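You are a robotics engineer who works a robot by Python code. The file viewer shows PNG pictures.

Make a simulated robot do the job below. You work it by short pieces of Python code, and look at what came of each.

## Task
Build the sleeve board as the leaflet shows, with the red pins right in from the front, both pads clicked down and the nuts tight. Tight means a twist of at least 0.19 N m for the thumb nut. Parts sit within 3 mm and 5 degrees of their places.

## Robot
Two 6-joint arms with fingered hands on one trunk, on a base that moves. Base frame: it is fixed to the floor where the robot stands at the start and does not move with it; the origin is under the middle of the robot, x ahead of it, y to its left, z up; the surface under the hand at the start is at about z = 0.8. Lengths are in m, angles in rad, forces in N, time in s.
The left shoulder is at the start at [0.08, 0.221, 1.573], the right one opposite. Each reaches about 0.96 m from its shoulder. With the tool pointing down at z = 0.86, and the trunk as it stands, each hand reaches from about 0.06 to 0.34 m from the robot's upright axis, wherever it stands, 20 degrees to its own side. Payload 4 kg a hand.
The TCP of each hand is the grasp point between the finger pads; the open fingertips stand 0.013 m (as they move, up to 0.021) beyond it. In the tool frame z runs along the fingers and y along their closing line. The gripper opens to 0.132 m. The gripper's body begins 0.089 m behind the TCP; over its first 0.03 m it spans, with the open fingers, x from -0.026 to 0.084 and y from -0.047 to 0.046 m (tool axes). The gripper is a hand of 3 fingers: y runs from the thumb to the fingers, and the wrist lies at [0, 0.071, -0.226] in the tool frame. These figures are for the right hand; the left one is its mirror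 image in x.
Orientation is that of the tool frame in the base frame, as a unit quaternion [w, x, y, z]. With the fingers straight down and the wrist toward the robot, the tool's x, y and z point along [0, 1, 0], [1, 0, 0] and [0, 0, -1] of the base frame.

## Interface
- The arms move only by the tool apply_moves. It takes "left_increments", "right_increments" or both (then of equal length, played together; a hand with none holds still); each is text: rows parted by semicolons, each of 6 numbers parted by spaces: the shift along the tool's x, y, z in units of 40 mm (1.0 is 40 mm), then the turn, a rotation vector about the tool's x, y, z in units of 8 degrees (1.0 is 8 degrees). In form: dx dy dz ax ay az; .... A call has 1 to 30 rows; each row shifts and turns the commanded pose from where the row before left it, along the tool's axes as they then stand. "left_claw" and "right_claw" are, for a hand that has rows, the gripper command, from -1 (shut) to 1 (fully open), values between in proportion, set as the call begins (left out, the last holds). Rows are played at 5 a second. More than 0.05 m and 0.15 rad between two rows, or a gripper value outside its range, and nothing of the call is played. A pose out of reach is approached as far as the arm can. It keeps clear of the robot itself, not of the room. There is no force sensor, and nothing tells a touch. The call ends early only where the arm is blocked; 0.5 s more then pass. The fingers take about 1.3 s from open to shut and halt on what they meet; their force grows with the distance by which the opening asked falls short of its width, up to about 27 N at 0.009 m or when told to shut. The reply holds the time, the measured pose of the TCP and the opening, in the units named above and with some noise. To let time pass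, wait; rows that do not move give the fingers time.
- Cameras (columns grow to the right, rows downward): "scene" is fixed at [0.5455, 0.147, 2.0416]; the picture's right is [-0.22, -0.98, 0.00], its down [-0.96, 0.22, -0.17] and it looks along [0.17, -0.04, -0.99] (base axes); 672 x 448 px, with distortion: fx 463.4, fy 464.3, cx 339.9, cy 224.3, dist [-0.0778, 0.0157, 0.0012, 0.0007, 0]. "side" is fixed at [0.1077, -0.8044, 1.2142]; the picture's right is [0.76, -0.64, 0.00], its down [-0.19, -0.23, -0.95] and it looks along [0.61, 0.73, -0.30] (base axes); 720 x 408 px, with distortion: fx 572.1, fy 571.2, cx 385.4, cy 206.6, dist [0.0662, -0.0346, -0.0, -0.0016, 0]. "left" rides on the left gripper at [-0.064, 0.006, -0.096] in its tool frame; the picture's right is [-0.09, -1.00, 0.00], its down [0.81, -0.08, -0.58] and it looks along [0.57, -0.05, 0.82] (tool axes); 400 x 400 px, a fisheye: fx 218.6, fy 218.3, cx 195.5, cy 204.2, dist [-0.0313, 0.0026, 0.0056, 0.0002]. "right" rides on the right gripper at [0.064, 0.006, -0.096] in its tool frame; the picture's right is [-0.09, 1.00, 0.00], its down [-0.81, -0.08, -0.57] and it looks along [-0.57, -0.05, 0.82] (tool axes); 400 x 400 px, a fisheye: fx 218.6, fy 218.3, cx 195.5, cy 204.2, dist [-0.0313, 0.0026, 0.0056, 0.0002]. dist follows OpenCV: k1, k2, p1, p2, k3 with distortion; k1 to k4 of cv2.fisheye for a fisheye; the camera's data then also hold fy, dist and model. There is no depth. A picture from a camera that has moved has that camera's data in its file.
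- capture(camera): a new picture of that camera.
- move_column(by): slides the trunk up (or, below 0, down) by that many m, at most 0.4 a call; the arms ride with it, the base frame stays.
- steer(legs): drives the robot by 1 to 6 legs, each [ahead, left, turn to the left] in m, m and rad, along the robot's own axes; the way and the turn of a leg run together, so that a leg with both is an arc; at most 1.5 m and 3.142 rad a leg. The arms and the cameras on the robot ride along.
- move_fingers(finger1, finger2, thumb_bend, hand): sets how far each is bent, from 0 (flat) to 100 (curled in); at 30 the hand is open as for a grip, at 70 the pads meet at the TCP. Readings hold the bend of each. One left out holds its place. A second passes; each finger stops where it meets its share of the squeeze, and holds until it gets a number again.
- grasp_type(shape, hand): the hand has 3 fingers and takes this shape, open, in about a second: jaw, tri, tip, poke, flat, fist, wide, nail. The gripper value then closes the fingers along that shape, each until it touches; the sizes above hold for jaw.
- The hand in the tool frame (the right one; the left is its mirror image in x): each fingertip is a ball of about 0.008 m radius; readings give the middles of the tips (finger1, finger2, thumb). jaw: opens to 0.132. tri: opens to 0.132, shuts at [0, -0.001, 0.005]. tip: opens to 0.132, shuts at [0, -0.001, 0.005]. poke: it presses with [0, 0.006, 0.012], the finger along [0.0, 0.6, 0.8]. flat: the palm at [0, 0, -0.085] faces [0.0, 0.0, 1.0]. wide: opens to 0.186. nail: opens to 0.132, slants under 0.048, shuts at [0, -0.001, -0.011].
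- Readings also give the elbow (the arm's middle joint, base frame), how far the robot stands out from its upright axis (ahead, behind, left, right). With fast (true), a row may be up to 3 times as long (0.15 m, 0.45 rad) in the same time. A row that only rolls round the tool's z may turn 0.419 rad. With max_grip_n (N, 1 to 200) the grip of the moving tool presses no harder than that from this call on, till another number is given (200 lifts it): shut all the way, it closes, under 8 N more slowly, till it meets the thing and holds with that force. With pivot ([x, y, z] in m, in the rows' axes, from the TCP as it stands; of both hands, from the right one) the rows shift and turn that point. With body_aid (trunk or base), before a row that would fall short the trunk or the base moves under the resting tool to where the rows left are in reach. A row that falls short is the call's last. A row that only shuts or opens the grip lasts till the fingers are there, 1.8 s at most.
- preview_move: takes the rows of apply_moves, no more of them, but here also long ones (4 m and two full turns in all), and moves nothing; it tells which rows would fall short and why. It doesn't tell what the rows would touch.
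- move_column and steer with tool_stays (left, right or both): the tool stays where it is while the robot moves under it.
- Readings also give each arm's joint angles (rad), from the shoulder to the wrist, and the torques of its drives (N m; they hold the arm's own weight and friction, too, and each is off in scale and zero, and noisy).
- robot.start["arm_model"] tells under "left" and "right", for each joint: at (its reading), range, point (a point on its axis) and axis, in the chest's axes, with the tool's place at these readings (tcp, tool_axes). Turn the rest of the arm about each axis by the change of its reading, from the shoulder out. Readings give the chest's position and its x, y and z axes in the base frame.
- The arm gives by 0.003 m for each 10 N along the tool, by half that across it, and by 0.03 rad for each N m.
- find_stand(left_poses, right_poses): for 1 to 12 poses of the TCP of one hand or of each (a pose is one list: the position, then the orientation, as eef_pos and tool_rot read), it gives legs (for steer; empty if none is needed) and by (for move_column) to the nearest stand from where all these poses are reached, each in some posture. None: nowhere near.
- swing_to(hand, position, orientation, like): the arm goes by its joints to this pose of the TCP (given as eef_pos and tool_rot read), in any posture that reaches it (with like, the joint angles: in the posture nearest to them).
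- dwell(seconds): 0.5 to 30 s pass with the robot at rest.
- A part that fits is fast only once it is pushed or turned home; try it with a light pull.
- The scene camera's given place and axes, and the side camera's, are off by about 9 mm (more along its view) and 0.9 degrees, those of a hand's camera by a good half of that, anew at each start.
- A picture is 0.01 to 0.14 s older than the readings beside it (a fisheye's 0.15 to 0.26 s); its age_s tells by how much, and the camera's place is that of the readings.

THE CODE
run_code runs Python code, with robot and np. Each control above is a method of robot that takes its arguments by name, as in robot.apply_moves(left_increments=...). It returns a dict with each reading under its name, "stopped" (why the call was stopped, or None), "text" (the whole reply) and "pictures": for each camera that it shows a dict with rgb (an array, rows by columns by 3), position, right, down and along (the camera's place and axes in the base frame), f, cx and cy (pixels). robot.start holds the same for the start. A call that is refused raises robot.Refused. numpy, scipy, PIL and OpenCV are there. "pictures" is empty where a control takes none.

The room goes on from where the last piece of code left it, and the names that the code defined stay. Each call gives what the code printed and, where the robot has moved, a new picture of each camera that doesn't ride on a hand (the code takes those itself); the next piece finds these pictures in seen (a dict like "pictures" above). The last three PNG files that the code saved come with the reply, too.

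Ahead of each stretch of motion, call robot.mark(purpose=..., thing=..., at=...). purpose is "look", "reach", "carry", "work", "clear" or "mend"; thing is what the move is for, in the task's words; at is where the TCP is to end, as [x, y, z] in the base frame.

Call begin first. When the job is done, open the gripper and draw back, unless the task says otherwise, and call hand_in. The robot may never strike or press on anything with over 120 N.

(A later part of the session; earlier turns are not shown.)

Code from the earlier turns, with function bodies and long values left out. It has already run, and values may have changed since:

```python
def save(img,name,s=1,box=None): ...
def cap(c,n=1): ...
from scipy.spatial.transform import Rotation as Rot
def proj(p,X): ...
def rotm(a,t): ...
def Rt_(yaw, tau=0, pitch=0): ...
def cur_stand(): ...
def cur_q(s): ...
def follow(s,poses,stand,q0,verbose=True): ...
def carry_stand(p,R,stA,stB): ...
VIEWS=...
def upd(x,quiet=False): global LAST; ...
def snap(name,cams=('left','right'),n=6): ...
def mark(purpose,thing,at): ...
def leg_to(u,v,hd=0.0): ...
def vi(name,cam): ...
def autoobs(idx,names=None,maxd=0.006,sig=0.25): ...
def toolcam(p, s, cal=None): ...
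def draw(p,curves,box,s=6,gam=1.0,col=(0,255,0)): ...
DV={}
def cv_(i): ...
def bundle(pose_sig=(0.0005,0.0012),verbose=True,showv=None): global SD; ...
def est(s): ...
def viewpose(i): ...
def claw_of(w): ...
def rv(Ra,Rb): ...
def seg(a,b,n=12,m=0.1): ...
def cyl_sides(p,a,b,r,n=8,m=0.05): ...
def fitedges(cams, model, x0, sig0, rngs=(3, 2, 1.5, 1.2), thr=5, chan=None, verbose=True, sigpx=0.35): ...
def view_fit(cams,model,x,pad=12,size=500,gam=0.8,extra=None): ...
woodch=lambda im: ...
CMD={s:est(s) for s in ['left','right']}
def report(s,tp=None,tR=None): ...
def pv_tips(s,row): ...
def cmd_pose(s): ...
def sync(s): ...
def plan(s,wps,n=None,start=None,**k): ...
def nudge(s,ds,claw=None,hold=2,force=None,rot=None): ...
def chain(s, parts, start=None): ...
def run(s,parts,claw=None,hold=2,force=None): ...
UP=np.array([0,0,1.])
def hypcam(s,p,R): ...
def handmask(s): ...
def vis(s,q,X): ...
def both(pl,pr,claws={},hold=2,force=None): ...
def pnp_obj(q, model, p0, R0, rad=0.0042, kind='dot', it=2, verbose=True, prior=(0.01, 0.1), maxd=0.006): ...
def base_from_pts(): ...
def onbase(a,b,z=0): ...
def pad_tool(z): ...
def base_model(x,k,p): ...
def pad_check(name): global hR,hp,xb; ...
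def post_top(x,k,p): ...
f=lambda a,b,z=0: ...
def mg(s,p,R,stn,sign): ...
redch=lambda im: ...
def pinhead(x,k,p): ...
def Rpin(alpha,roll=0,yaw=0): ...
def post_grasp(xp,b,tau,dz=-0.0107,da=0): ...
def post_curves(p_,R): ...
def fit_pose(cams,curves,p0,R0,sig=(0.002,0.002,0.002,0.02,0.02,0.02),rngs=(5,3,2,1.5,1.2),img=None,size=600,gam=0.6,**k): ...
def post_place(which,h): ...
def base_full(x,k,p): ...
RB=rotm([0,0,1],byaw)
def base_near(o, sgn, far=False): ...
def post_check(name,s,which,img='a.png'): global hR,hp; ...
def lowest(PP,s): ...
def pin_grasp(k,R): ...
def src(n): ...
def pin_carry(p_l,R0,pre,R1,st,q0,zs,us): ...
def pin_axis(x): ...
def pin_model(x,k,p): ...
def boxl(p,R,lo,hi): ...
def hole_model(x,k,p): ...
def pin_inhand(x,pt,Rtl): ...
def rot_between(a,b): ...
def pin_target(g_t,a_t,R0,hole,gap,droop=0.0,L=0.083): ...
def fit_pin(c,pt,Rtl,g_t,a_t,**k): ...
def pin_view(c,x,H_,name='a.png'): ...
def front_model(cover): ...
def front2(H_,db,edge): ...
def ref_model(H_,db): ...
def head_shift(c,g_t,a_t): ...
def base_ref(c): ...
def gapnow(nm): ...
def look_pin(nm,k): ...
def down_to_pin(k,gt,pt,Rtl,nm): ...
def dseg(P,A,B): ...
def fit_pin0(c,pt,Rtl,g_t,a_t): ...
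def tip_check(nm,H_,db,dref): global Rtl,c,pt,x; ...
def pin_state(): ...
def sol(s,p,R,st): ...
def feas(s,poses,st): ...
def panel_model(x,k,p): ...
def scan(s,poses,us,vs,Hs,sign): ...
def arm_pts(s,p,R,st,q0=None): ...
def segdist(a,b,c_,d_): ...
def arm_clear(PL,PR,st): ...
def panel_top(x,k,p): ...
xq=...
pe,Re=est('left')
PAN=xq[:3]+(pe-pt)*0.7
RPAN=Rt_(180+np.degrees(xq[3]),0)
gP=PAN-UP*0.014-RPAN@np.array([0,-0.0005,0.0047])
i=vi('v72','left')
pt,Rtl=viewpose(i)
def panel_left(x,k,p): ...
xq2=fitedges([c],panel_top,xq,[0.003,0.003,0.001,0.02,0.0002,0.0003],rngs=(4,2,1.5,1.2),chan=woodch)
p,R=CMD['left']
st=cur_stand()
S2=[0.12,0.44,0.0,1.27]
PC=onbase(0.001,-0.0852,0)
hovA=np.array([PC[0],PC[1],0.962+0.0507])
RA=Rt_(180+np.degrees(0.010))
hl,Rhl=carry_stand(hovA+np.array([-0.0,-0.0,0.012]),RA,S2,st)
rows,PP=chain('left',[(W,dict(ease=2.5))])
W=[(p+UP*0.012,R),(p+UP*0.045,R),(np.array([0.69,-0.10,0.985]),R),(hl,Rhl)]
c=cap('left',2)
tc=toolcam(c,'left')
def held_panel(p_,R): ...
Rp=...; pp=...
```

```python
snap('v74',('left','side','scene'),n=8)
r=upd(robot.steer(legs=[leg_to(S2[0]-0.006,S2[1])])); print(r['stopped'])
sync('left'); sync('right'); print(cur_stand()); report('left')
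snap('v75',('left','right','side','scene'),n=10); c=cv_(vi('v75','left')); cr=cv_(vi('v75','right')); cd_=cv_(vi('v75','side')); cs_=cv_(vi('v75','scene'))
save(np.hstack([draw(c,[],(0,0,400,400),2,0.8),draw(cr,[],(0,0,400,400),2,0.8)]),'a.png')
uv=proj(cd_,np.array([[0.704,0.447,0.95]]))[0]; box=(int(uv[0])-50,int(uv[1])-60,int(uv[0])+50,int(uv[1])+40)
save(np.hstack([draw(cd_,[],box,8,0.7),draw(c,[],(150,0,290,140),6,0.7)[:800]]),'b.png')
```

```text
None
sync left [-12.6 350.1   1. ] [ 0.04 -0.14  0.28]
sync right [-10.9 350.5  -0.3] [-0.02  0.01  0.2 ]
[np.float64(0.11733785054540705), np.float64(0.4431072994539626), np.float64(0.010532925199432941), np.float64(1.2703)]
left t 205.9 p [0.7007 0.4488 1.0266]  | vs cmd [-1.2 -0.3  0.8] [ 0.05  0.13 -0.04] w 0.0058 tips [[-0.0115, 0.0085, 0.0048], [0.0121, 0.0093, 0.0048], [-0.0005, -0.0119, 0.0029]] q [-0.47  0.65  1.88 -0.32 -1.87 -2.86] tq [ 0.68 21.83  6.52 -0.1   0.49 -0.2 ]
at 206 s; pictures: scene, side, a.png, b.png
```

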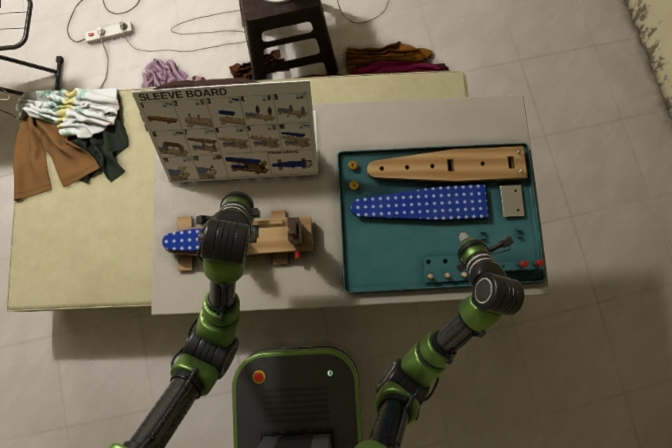

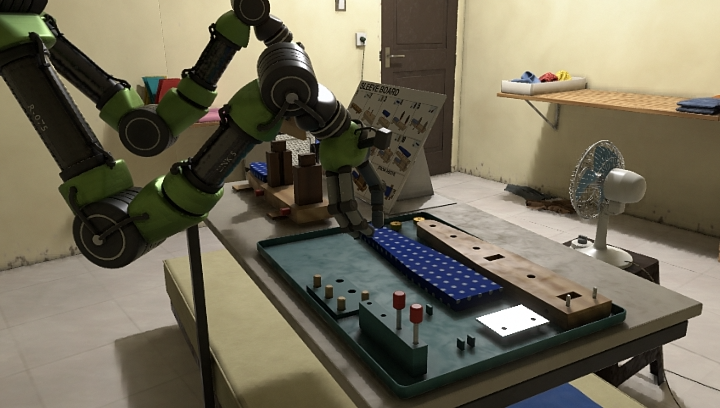

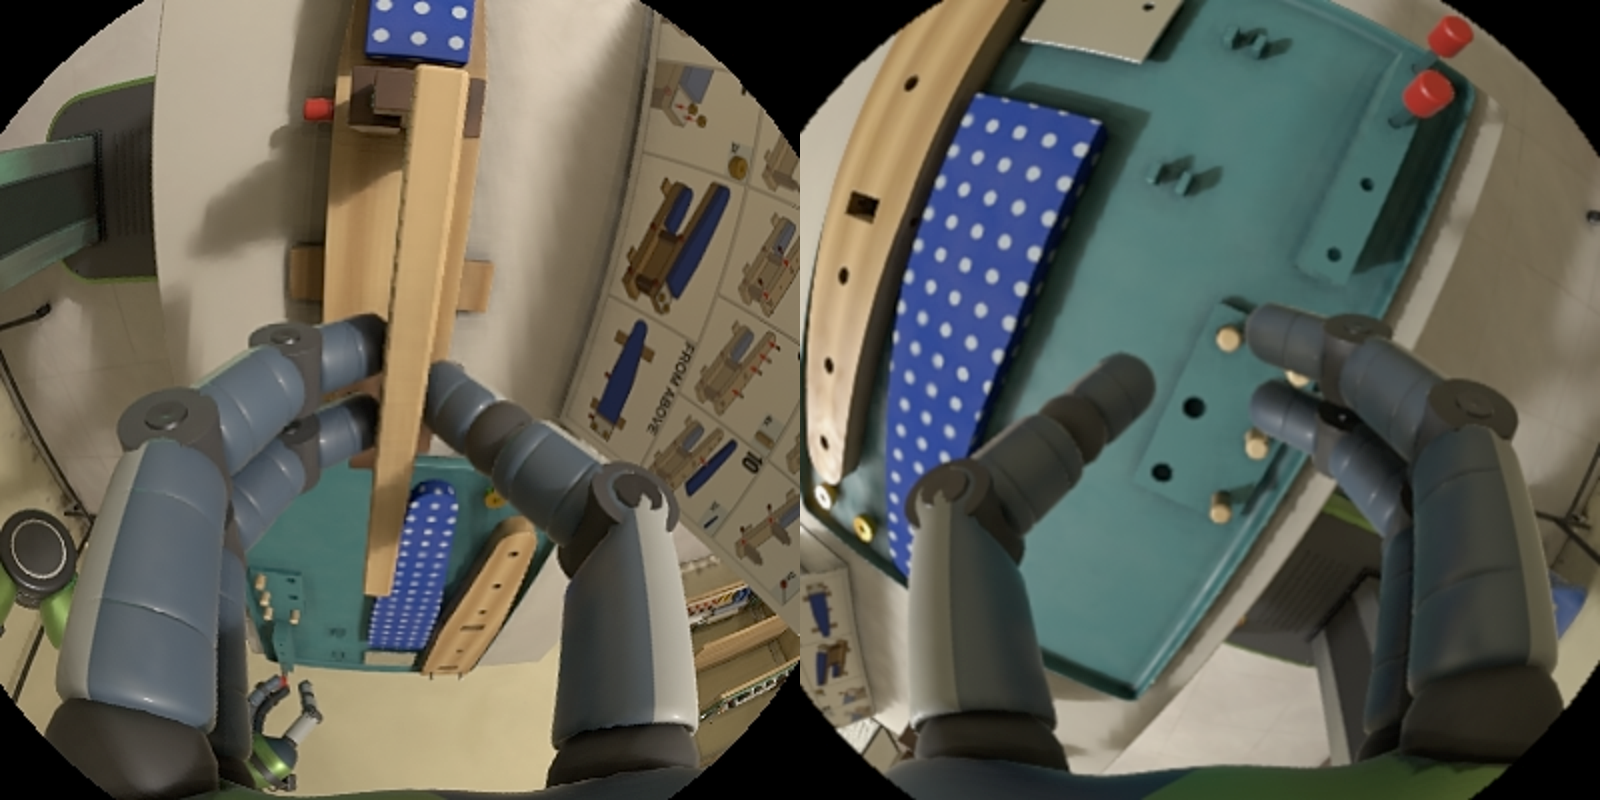

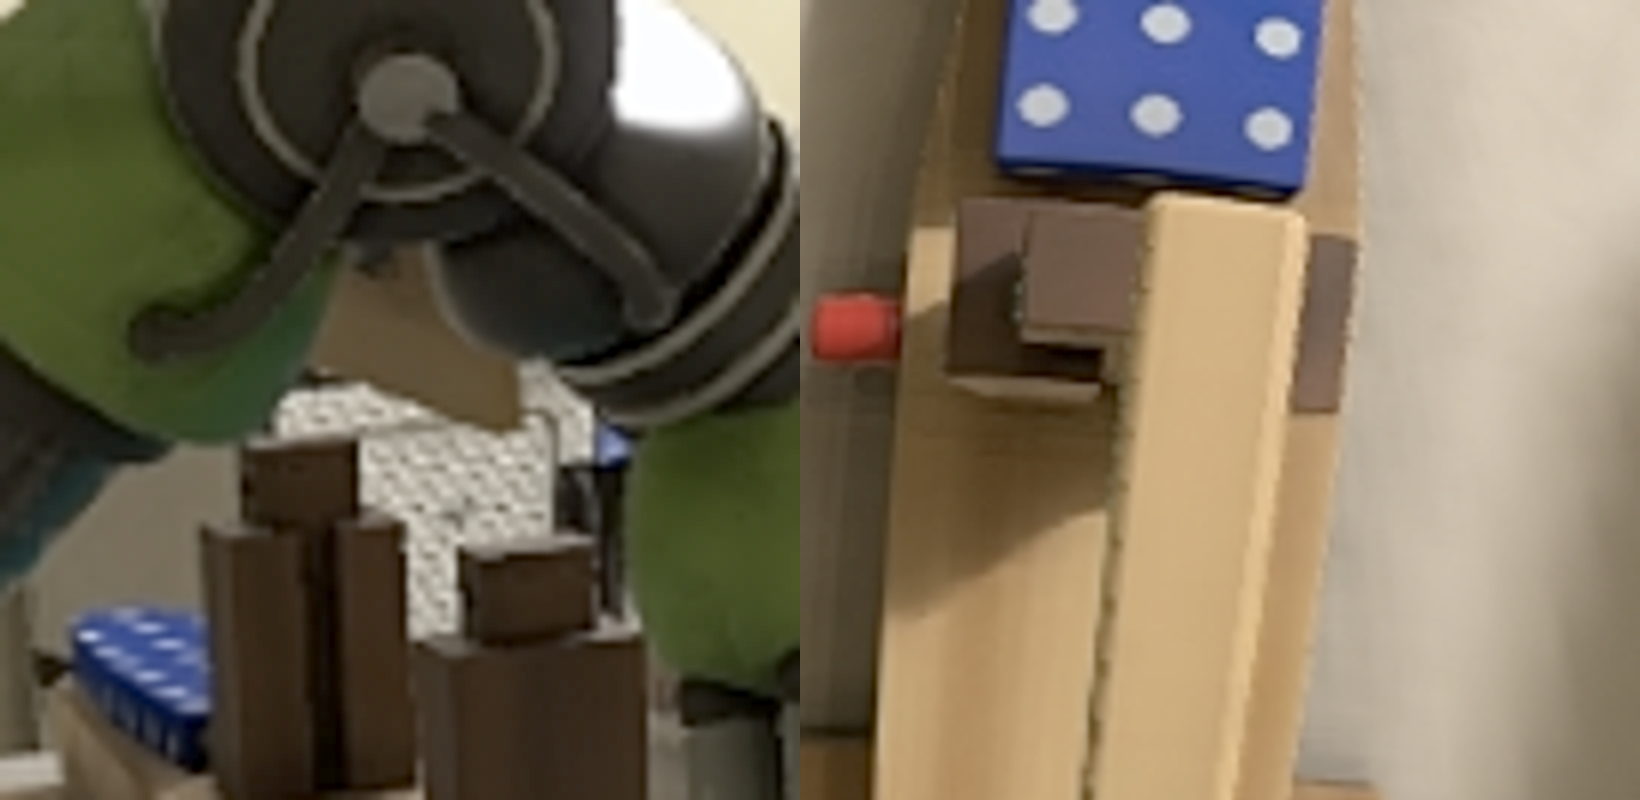

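```python
def endpx(c,uv,dirn):
    # sub-pixel end of the panel along a column band
    g=c['rgb'].astype(float); out=[]
    return out
ims=[]
for nm in('v71','v72','v73','v74','v75'):
    cc=cv_(vi(nm,'left'))
    b1=(195,40,235,70) if nm=='v71' else (200,20,240,50); b2=(175,195,215,225) if nm=='v71' else (170,280,210,310)
    ims.append(np.vstack([draw(cc,[],b1,9,0.9),draw(cc,[],b2,9,0.9)]))
save(np.hstack(ims),'a.png')
autoobs([vi('v71','left'),vi('v72','left'),vi('v73','left')],names=lambda n:n[0] in 'Lhp',maxd=0.004)
bundle((0.0008,0.0015),verbose=False)
for nm in('v71','v72','v73'): print(nm,DV.get(vi(nm,'left')),viewpose(vi(nm,'left'))[0])
c74=cv_(vi('v74','side')); uv=proj(c74,np.array([[0.714,0.098,1.0]]))[0]; box=(int(uv[0])-50,int(uv[1])-50,int(uv[0])+50,int(uv[1])+50)
c74s=cv_(vi('v74','scene')); uv=proj(c74s,np.array([[0.714,0.098,1.0]]))[0]; box2=(int(uv[0])-50,int(uv[1])-50,int(uv[0])+50,int(uv[1])+50)
save(np.hstack([draw(c74,[],box,8,0.7),draw(c74s,[],box2,8,0.7)]),'b.png')
```

```text
v71 left 15; v72 left 4; v73 left 4; 
v71 [-0.0008 -0.0014 -0.0012  0.0006  0.001  -0.0023] [ 0.6726 -0.1932  0.9538]
v72 [-0.0008 -0.0002  0.0006 -0.0001 -0.0005 -0.0003] [ 0.6765 -0.193   0.8543]
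v73 [-0.0004 -0.0004 -0.0001  0.0002 -0.0001 -0.0002] [ 0.6765 -0.192   0.8545]
at 206 s; pictures: a.png, b.png
```

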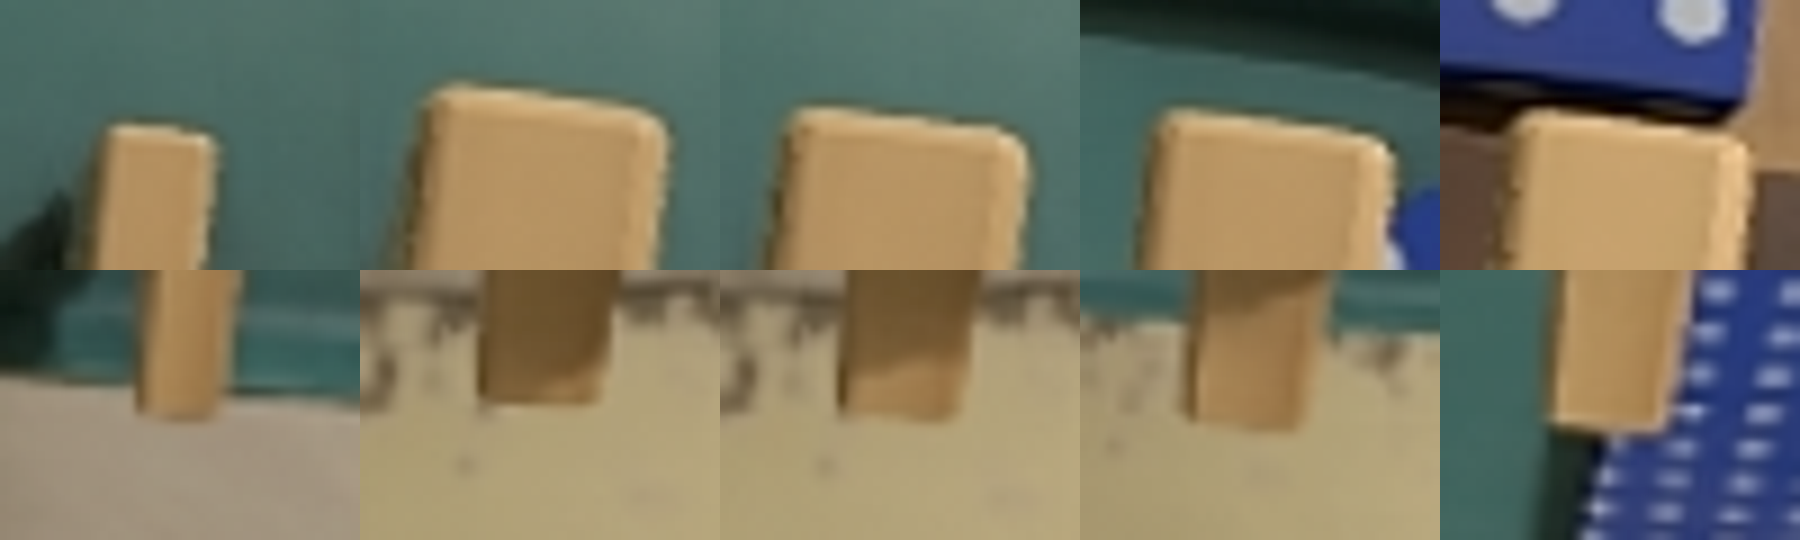

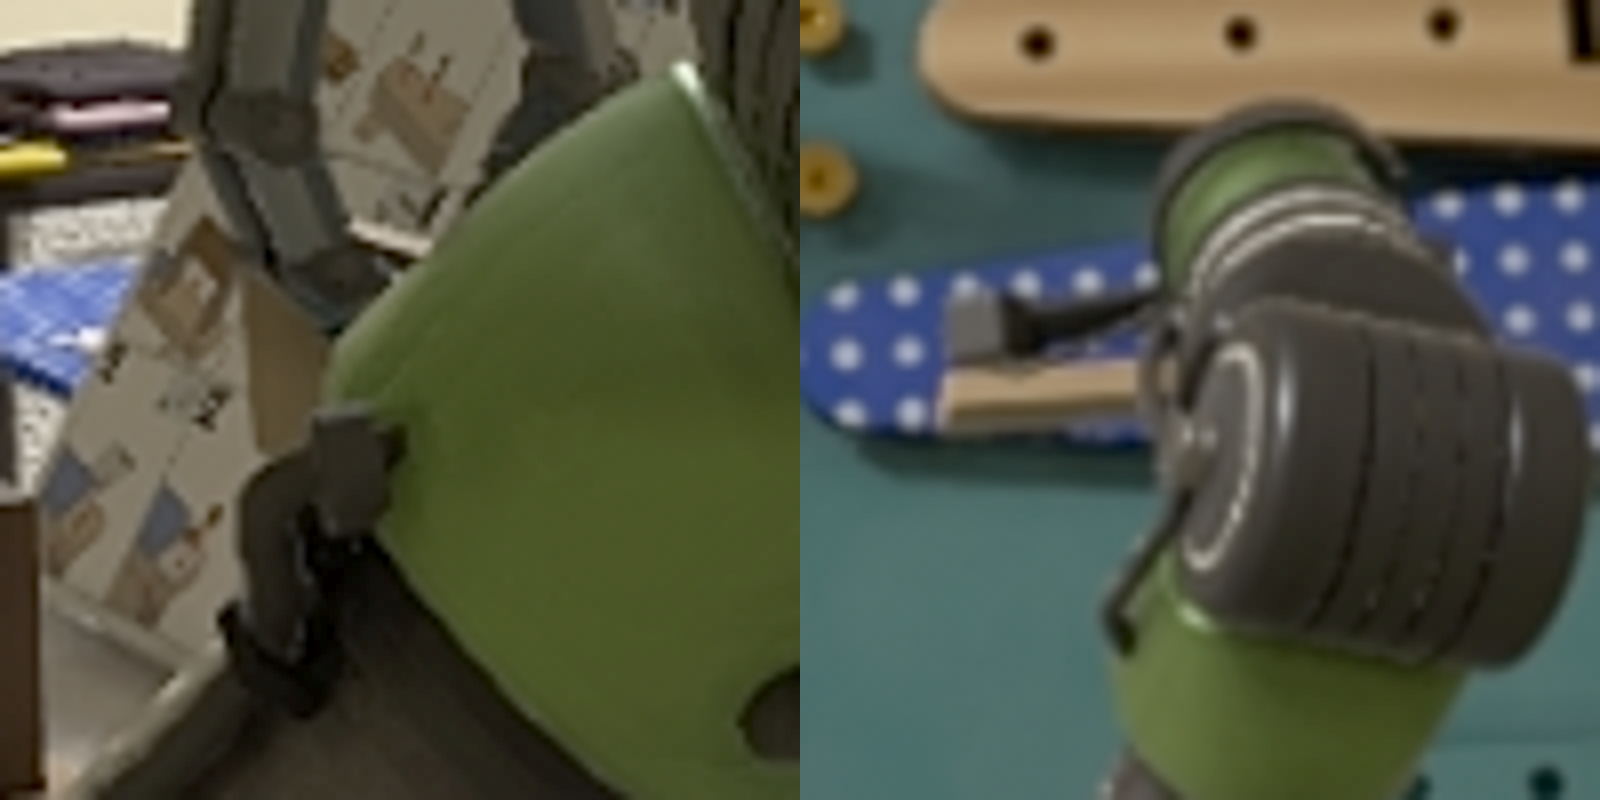

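```python
def edge_sil(p,a,b,n1,n2,r,n=8,m=0.1):
    # silhouette of a rounded edge from a to b with outward face normals n1,n2
    a=np.array(a,float); b=np.array(b,float); o=-(np.array(n1)+np.array(n2))*r; ss=cyl_sides(p,a+o,b+o,r,n,m)
    return max(ss,key=lambda s_:(s_[0]-a-o)@(np.array(n1)+np.array(n2)))
def panel_sil(p,c0,R,L,T,Hh=0.06,near=True):
    # c0 top centre; R: x along length, y across, z down
    f=lambda a,b,z=0:c0+R@np.array([a,b,z]); X,Y,Z=R.T; r=0.001
    cs=[edge_sil(p,f(s_*L/2,-T/2),f(s_*L/2,T/2),s_*X,-Z,r,10,0.25) for s_ in(-1,1)]
    cs.append(edge_sil(p,f(-L/2,-T/2),f(L/2,-T/2),-Y,-Z,r,40,0.03))
    return cs
def pj(x,k,p): return panel_sil(p,x[:3]+(np.array([0,x[6],0]) if k==2 else 0),Rt_(180+np.degrees(x[3])),x[4],x[5])
cams=[cv_(vi(n_,'left')) for n_ in('v71','v72','v73')]
xj=fitedges(cams,pj,np.r_[0.678,-0.1915,0.8655,-0.005,0.152,0.010,0],[0.002,0.002,0.001,0.01,0.002,1e-5,0.0005],rngs=(4,2,1.5,1.2),thr=3)
for nm in('v72','v73'):
    pt,Rtl=viewpose(vi(nm,'left')); print(nm,Rtl.T@(xj[:3]-pt),np.degrees(Rot.from_matrix(Rtl.T@Rt_(180+np.degrees(xj[3]))).as_rotvec()))
save(view_fit(cams,pj,xj,size=600),'a.png')
```

```text
fit [ 0.6775 -0.1915  0.8643 -0.0035  0.1532  0.01   -0.0001] sd*1e3 [0.04 0.12 0.22 0.48 0.32 0.01 0.06] n 180 / 180 med 0.18
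v72 [-0.0015 -0.001  -0.01  ] [ 0.2398  0.0527 -0.1619]
v73 [-0.0006 -0.001  -0.0098] [ 0.2958  0.1109 -0.1296]
at 206 s; pictures: a.png
```

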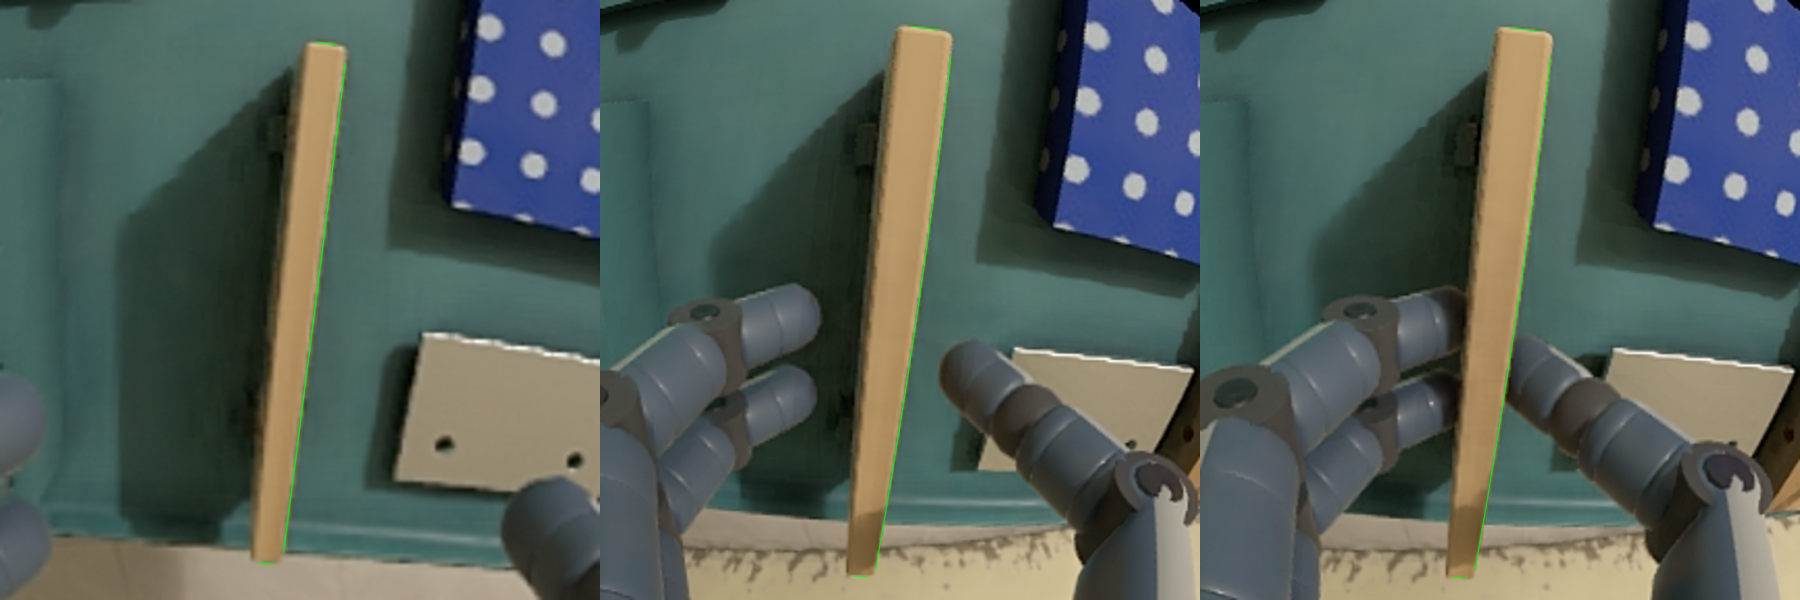

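```python
GP=np.array([0,-0.001,0.0045])
def pan_pose(x):
    R=Rot.from_rotvec(x[3:6]).as_matrix(); return GP+x[:3]+R@(np.array([-0.0006,-0.001,-0.0098])-GP),R
def pan_held(x,k,p):
    c0,R=pan_pose(x); cs=panel_sil(p,c0,R,0.1532,0.010); f=lambda a,b,z=0:c0+R@np.array([a,b,z])
    cs.append(seg(f(-0.074,0.005,0.059),f(-0.01,0.005,0.059),30,0))
    return cs
XP={}
for nm in('v73','v74','v75'):
    tc=toolcam(VIEWS[vi(nm,'left')]['pic'],'left')
    XP[nm]=fitedges([tc],pan_held,np.zeros(6),[0.0003,0.0005,0.0002,0.02,0.03,0.02],rngs=(3,2,1.5,1.2),thr=3); print(np.degrees(XP[nm][3:]))
ims=[]
for nm in('v73','v74','v75'):
    tc=toolcam(VIEWS[vi(nm,'left')]['pic'],'left'); ims.append(np.hstack([draw(tc,[],(190,25,225,145),8,0.8),draw(tc,pan_held(XP[nm],0,tc),(190,25,225,145),8,0.8)]))
save(np.hstack(ims),'a.png')
```

```text
fit [ 0.0001 -0.0003 -0.      0.0164  0.006  -0.0022] sd*1e3 [0.07 0.04 0.19 1.23 3.69 0.86] n 90 / 90 med 0.16
[ 0.9413  0.3414 -0.1244]
fit [ 0.0001 -0.0002 -0.      0.0313  0.0229  0.0076] sd*1e3 [0.07 0.04 0.19 1.26 3.77 0.9 ] n 89 / 90 med 0.21
[1.7931 1.311  0.4343]
fit [ 0.0001 -0.0001 -0.      0.03    0.0241  0.0065] sd*1e3 [0.07 0.04 0.19 1.24 3.76 0.85] n 88 / 90 med 0.17
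[1.7194 1.3798 0.3707]
at 206 s; pictures: a.png
```

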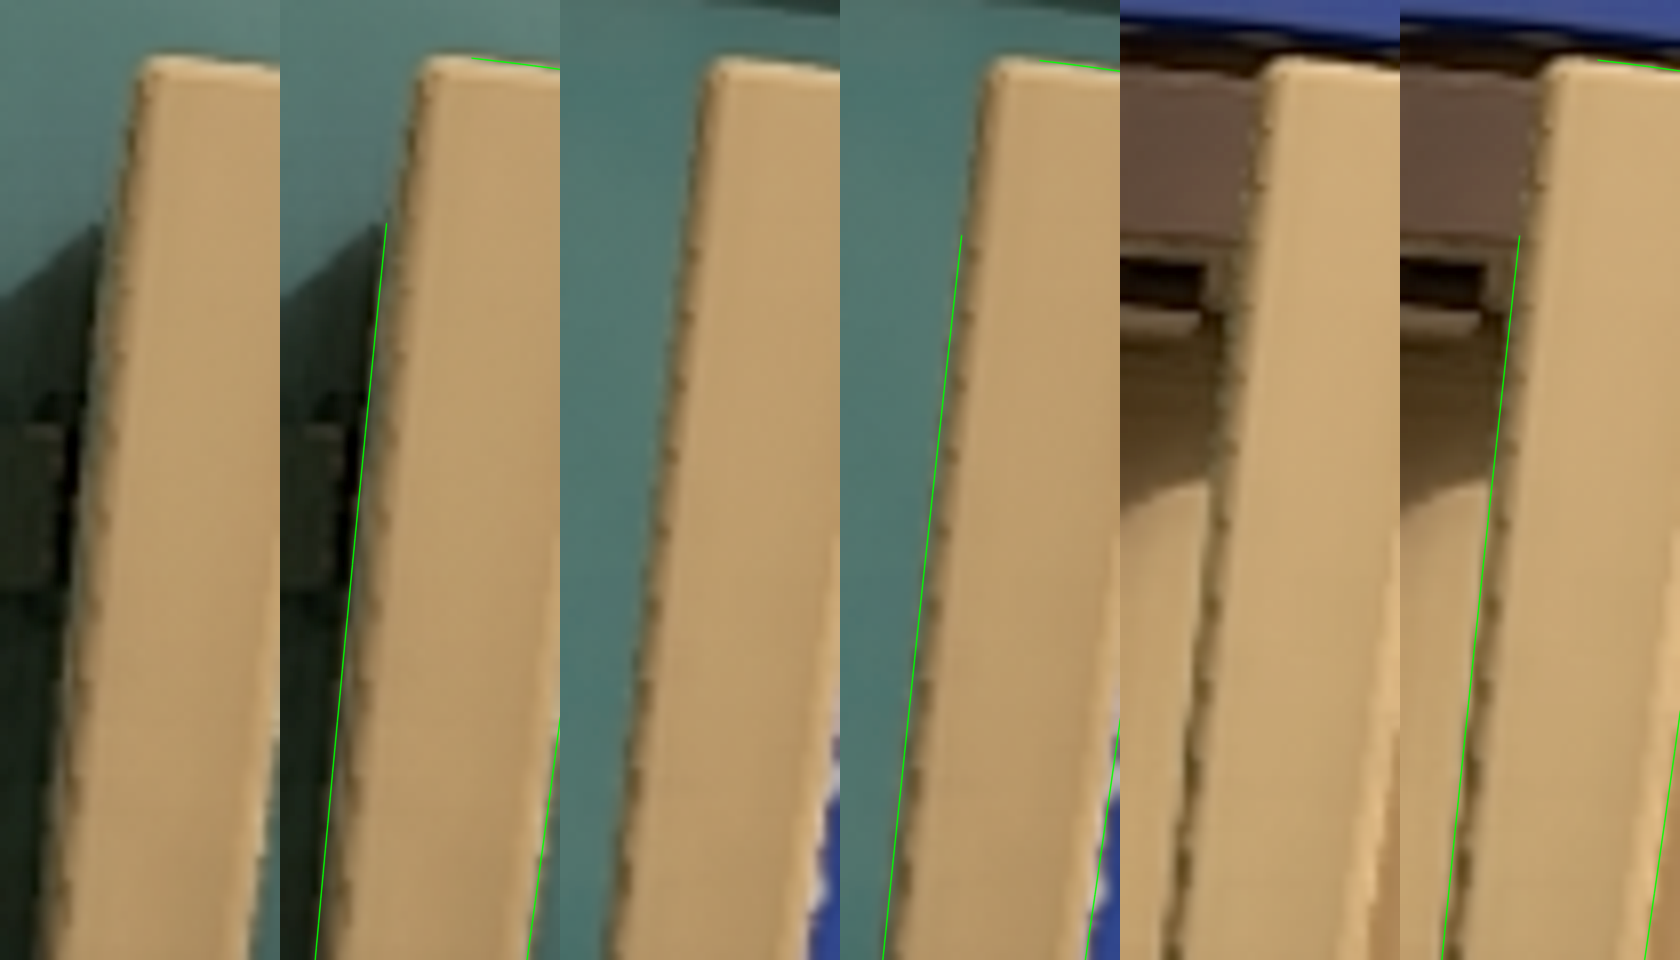

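```python
def box_edges(c0,R,L,T,Hh): 
    return boxl(c0,R,(-L/2,-T/2,0),(L/2,T/2,Hh))
def posts_edges(off=np.zeros(3)):
    cs=[]
    for o in(0,-0.1704):
        cs+=boxl(onbase(0,o,0)+off,RB,(-0.028,-0.014,0),(0.028,0.014,0.085))+boxl(onbase(0,o,0.085)+off,RB,(-0.017,-0.008,0),(0.017,0.008,0.025))
    return cs
i=vi('v75','left'); pt,Rtl=viewpose(i); c=cv_(i); c0,Rp=pan_pose(XP['v75'])
pe,Re=est('left'); print('view-est',(pt-pe)*1000,rv(Rtl,Re))
bx=box_edges(pe+Re@c0,Re@Rp,0.1532,0.01,0.06)
uv=proj(cd_,np.array([[0.704,0.447,0.96]]))[0]; box=(int(uv[0])-35,int(uv[1])-35,int(uv[0])+35,int(uv[1])+35)
A1=np.hstack([draw(cd_,[],box,12,0.7),draw(cd_,bx+posts_edges(),box,12,0.7)])
pt4,R4=viewpose(vi('v74','left')); bx4=box_edges(pt4+R4@c0,R4@Rp,0.1532,0.01,0.06)
uv=proj(c74,np.array([pt4+[0,0.076,-0.02]]))[0]; box=(int(uv[0])-35,int(uv[1])-25,int(uv[0])+35,int(uv[1])+25)
A2=np.hstack([draw(c74,[],box,12,0.7),draw(c74,bx4,box,12,0.7)])
save(np.vstack([A1,A2]),'a.png')
uv=proj(cs_,np.array([[0.704,0.39,0.96]]))[0]; box=(int(uv[0])-30,int(uv[1])-20,int(uv[0])+30,int(uv[1])+20)
save(np.hstack([draw(cs_,[],box,14,0.7),draw(cs_,bx+posts_edges(),box,14,0.7)]),'b.png')
```

```text
view-est [-0.7901 -0.1229 -0.6977] [-0.004   0.0608 -0.0012]
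at 206 s; pictures: a.png, b.png
```

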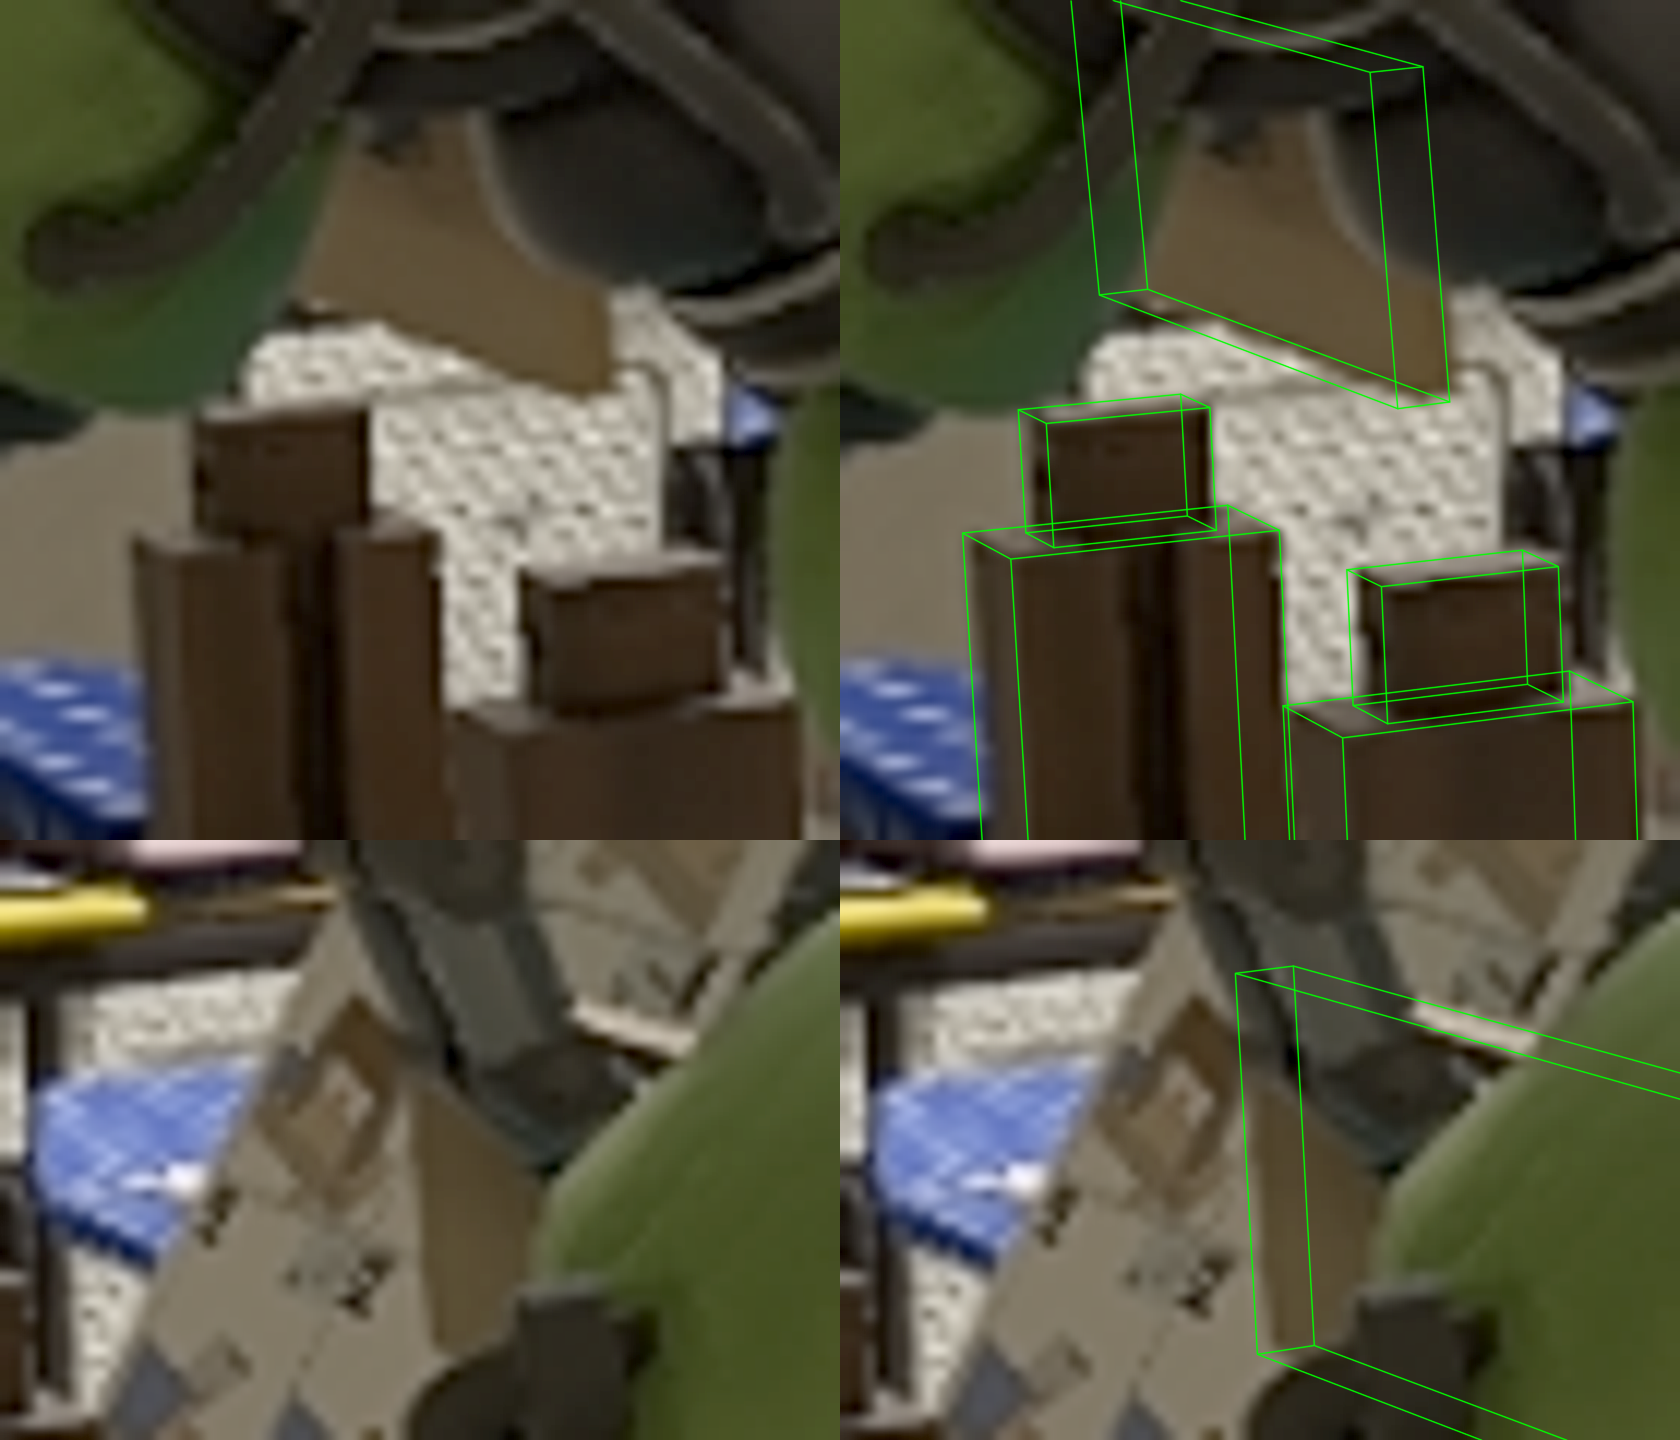

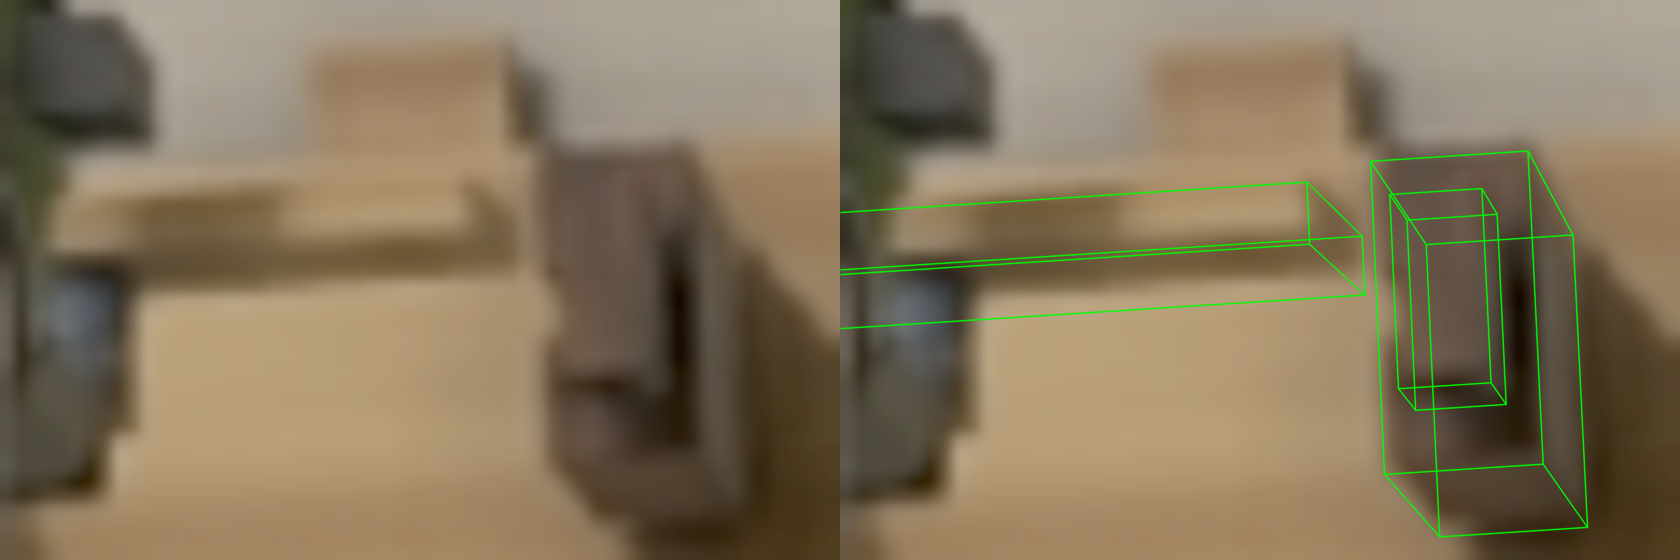

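```python
def post1_top(x,k,p):
    R=rotm([0,0,1],x[3]); f=lambda a,b,z=0:x[:3]+R@np.array([a,b,z]); cs=[]
    cs+=[seg(f(-0.028,-0.013),f(-0.028,0.013),14,0.05),seg(f(0.028,-0.013),f(0.028,0.011),14,0.05),seg(f(-0.027,0.014),f(-0.02,0.014),5,0),seg(f(-0.027,-0.014),f(-0.008,-0.014),10,0)]
    cs+=[seg(f(-0.0165,-0.007,0.025),f(-0.0165,0.007,0.025),8,0),seg(f(-0.016,-0.0075,0.025),f(-0.002,-0.0075,0.025),8,0),seg(f(-0.016,0.0075,0.025),f(-0.002,0.0075,0.025),8,0)]
    Rb=rotm([0,0,1],x[4]); g=lambda a,b,z=0:x[:3]+np.array([x[5],0,-0.085])+Rb@np.array([a,b,z])
    cs+=[seg(g(-0.045,-0.01),g(-0.045,-0.105),30,0),seg(g(0.045,-0.02),g(0.045,-0.12),30,0)]
    return cs
x1=fitedges([c],post1_top,np.r_[onbase(0,0,0.085),0.01,0.01,0],[0.002,0.002,0.0007,0.02,0.01,0.0007],rngs=(4,2,1.5,1.2),thr=3)
save(np.hstack([draw(c,post1_top(x1,0,c),(150,10,260,160),6,0.7),draw(c,post1_top(x1,0,c),(160,20,250,80),10,0.7)[:, :].repeat(1,0).tolist() and np.vstack([draw(c,post1_top(x1,0,c),(160,20,250,80),10,0.7),np.zeros((300,900,3),np.uint8)])]),'a.png')
# fixed cameras: local offsets from the posts, then the panel
def side_posts(x,k,p):
    cs=[]
    for o in(0,-0.1704):
        f=lambda a,b,z:onbase(a,o+b,z)+np.array([x[0],0,x[1]]); X,Y,Z=RB.T
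        cs+=[edge_sil(p,f(0.028,-0.014,0.05),f(0.028,-0.014,0.083),X,-Y,0.001,10,0),edge_sil(p,f(0.017,-0.008,0.09),f(0.017,-0.008,0.104),X,-Y,0.001,6,0),edge_sil(p,f(-0.017,0.008,0.09),f(-0.017,0.008,0.104),-X,Y,0.001,6,0)]
        if o==0: cs+=[edge_sil(p,f(-0.028,0.014,0.06),f(-0.028,0.014,0.083),-X,Y,0.001,10,0)]
        cs+=[seg(f(-0.014,-0.0075,0.1097),f(0.014,-0.0075,0.1097),10,0)]
    return cs
xs=fitedges([cd_],side_posts,[0,0],[0.003,0.003],rngs=(2,1.5,1.2),thr=3)
def side_pan(x,k,p):
    y=XP['v75'].copy(); y[3]=x[0]; y[4]=x[1]; c0,R=pan_pose(y); P_,R_=((pe,Re),(pt4,R4))[k]; c0=P_+R_@c0+(np.array([x[2],0,x[3]]) if k==0 else np.array([x[4],0,x[5]])); R=R_@R
    f=lambda a,b,z=0:c0+R@np.array([a,b,z]); X,Y,Z=R.T; L=0.0766
    if k==0: return [edge_sil(p,f(L,-0.005,0.043),f(L,-0.005,0.058),X,-Y,0.001,8,0),edge_sil(p,f(-0.02,0.005,0.06),f(L-0.005,0.005,0.06),Y,Z,0.001,20,0)]
    return [edge_sil(p,f(-L,0.005,0.02),f(-L,0.005,0.057),-X,Y,0.001,20,0),seg(f(-0.005,0.005,0),f(0.03,0.005,0),8,0)]
xsp=fitedges([cd_,c74],side_pan,[0.06,0.024,xs[0],xs[1],xs[0],xs[1]],[0.03,0.005,0.0007,0.0007,0.0015,0.0015],rngs=(1.5,1.5,1.2),thr=3); print(np.degrees(xsp[:2]))
save(view_fit([cd_,c74],side_pan,xsp,size=700,pad=10,extra=lambda x,k,p:side_posts(xs,0,p) if k==0 else []),'b.png')
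```

```text
fit [ 0.7012  0.5319  0.9244  0.0246  0.0143 -0.0002] sd*1e3 [0.06 0.1  0.27 5.63 2.14 0.16] n 125 / 127 med 0.13
fit [0.0011 0.0008] sd*1e3 [0.13 0.22] n 74 / 74 med 0.21
fit [0.0596 0.0243 0.0012 0.0009 0.0004 0.0001] sd*1e3 [11.21  4.07  0.43  0.25  0.34  0.35] n 55 / 56 med 0.10
[3.4157 1.393 ]
at 206 s; pictures: a.png, b.png
```

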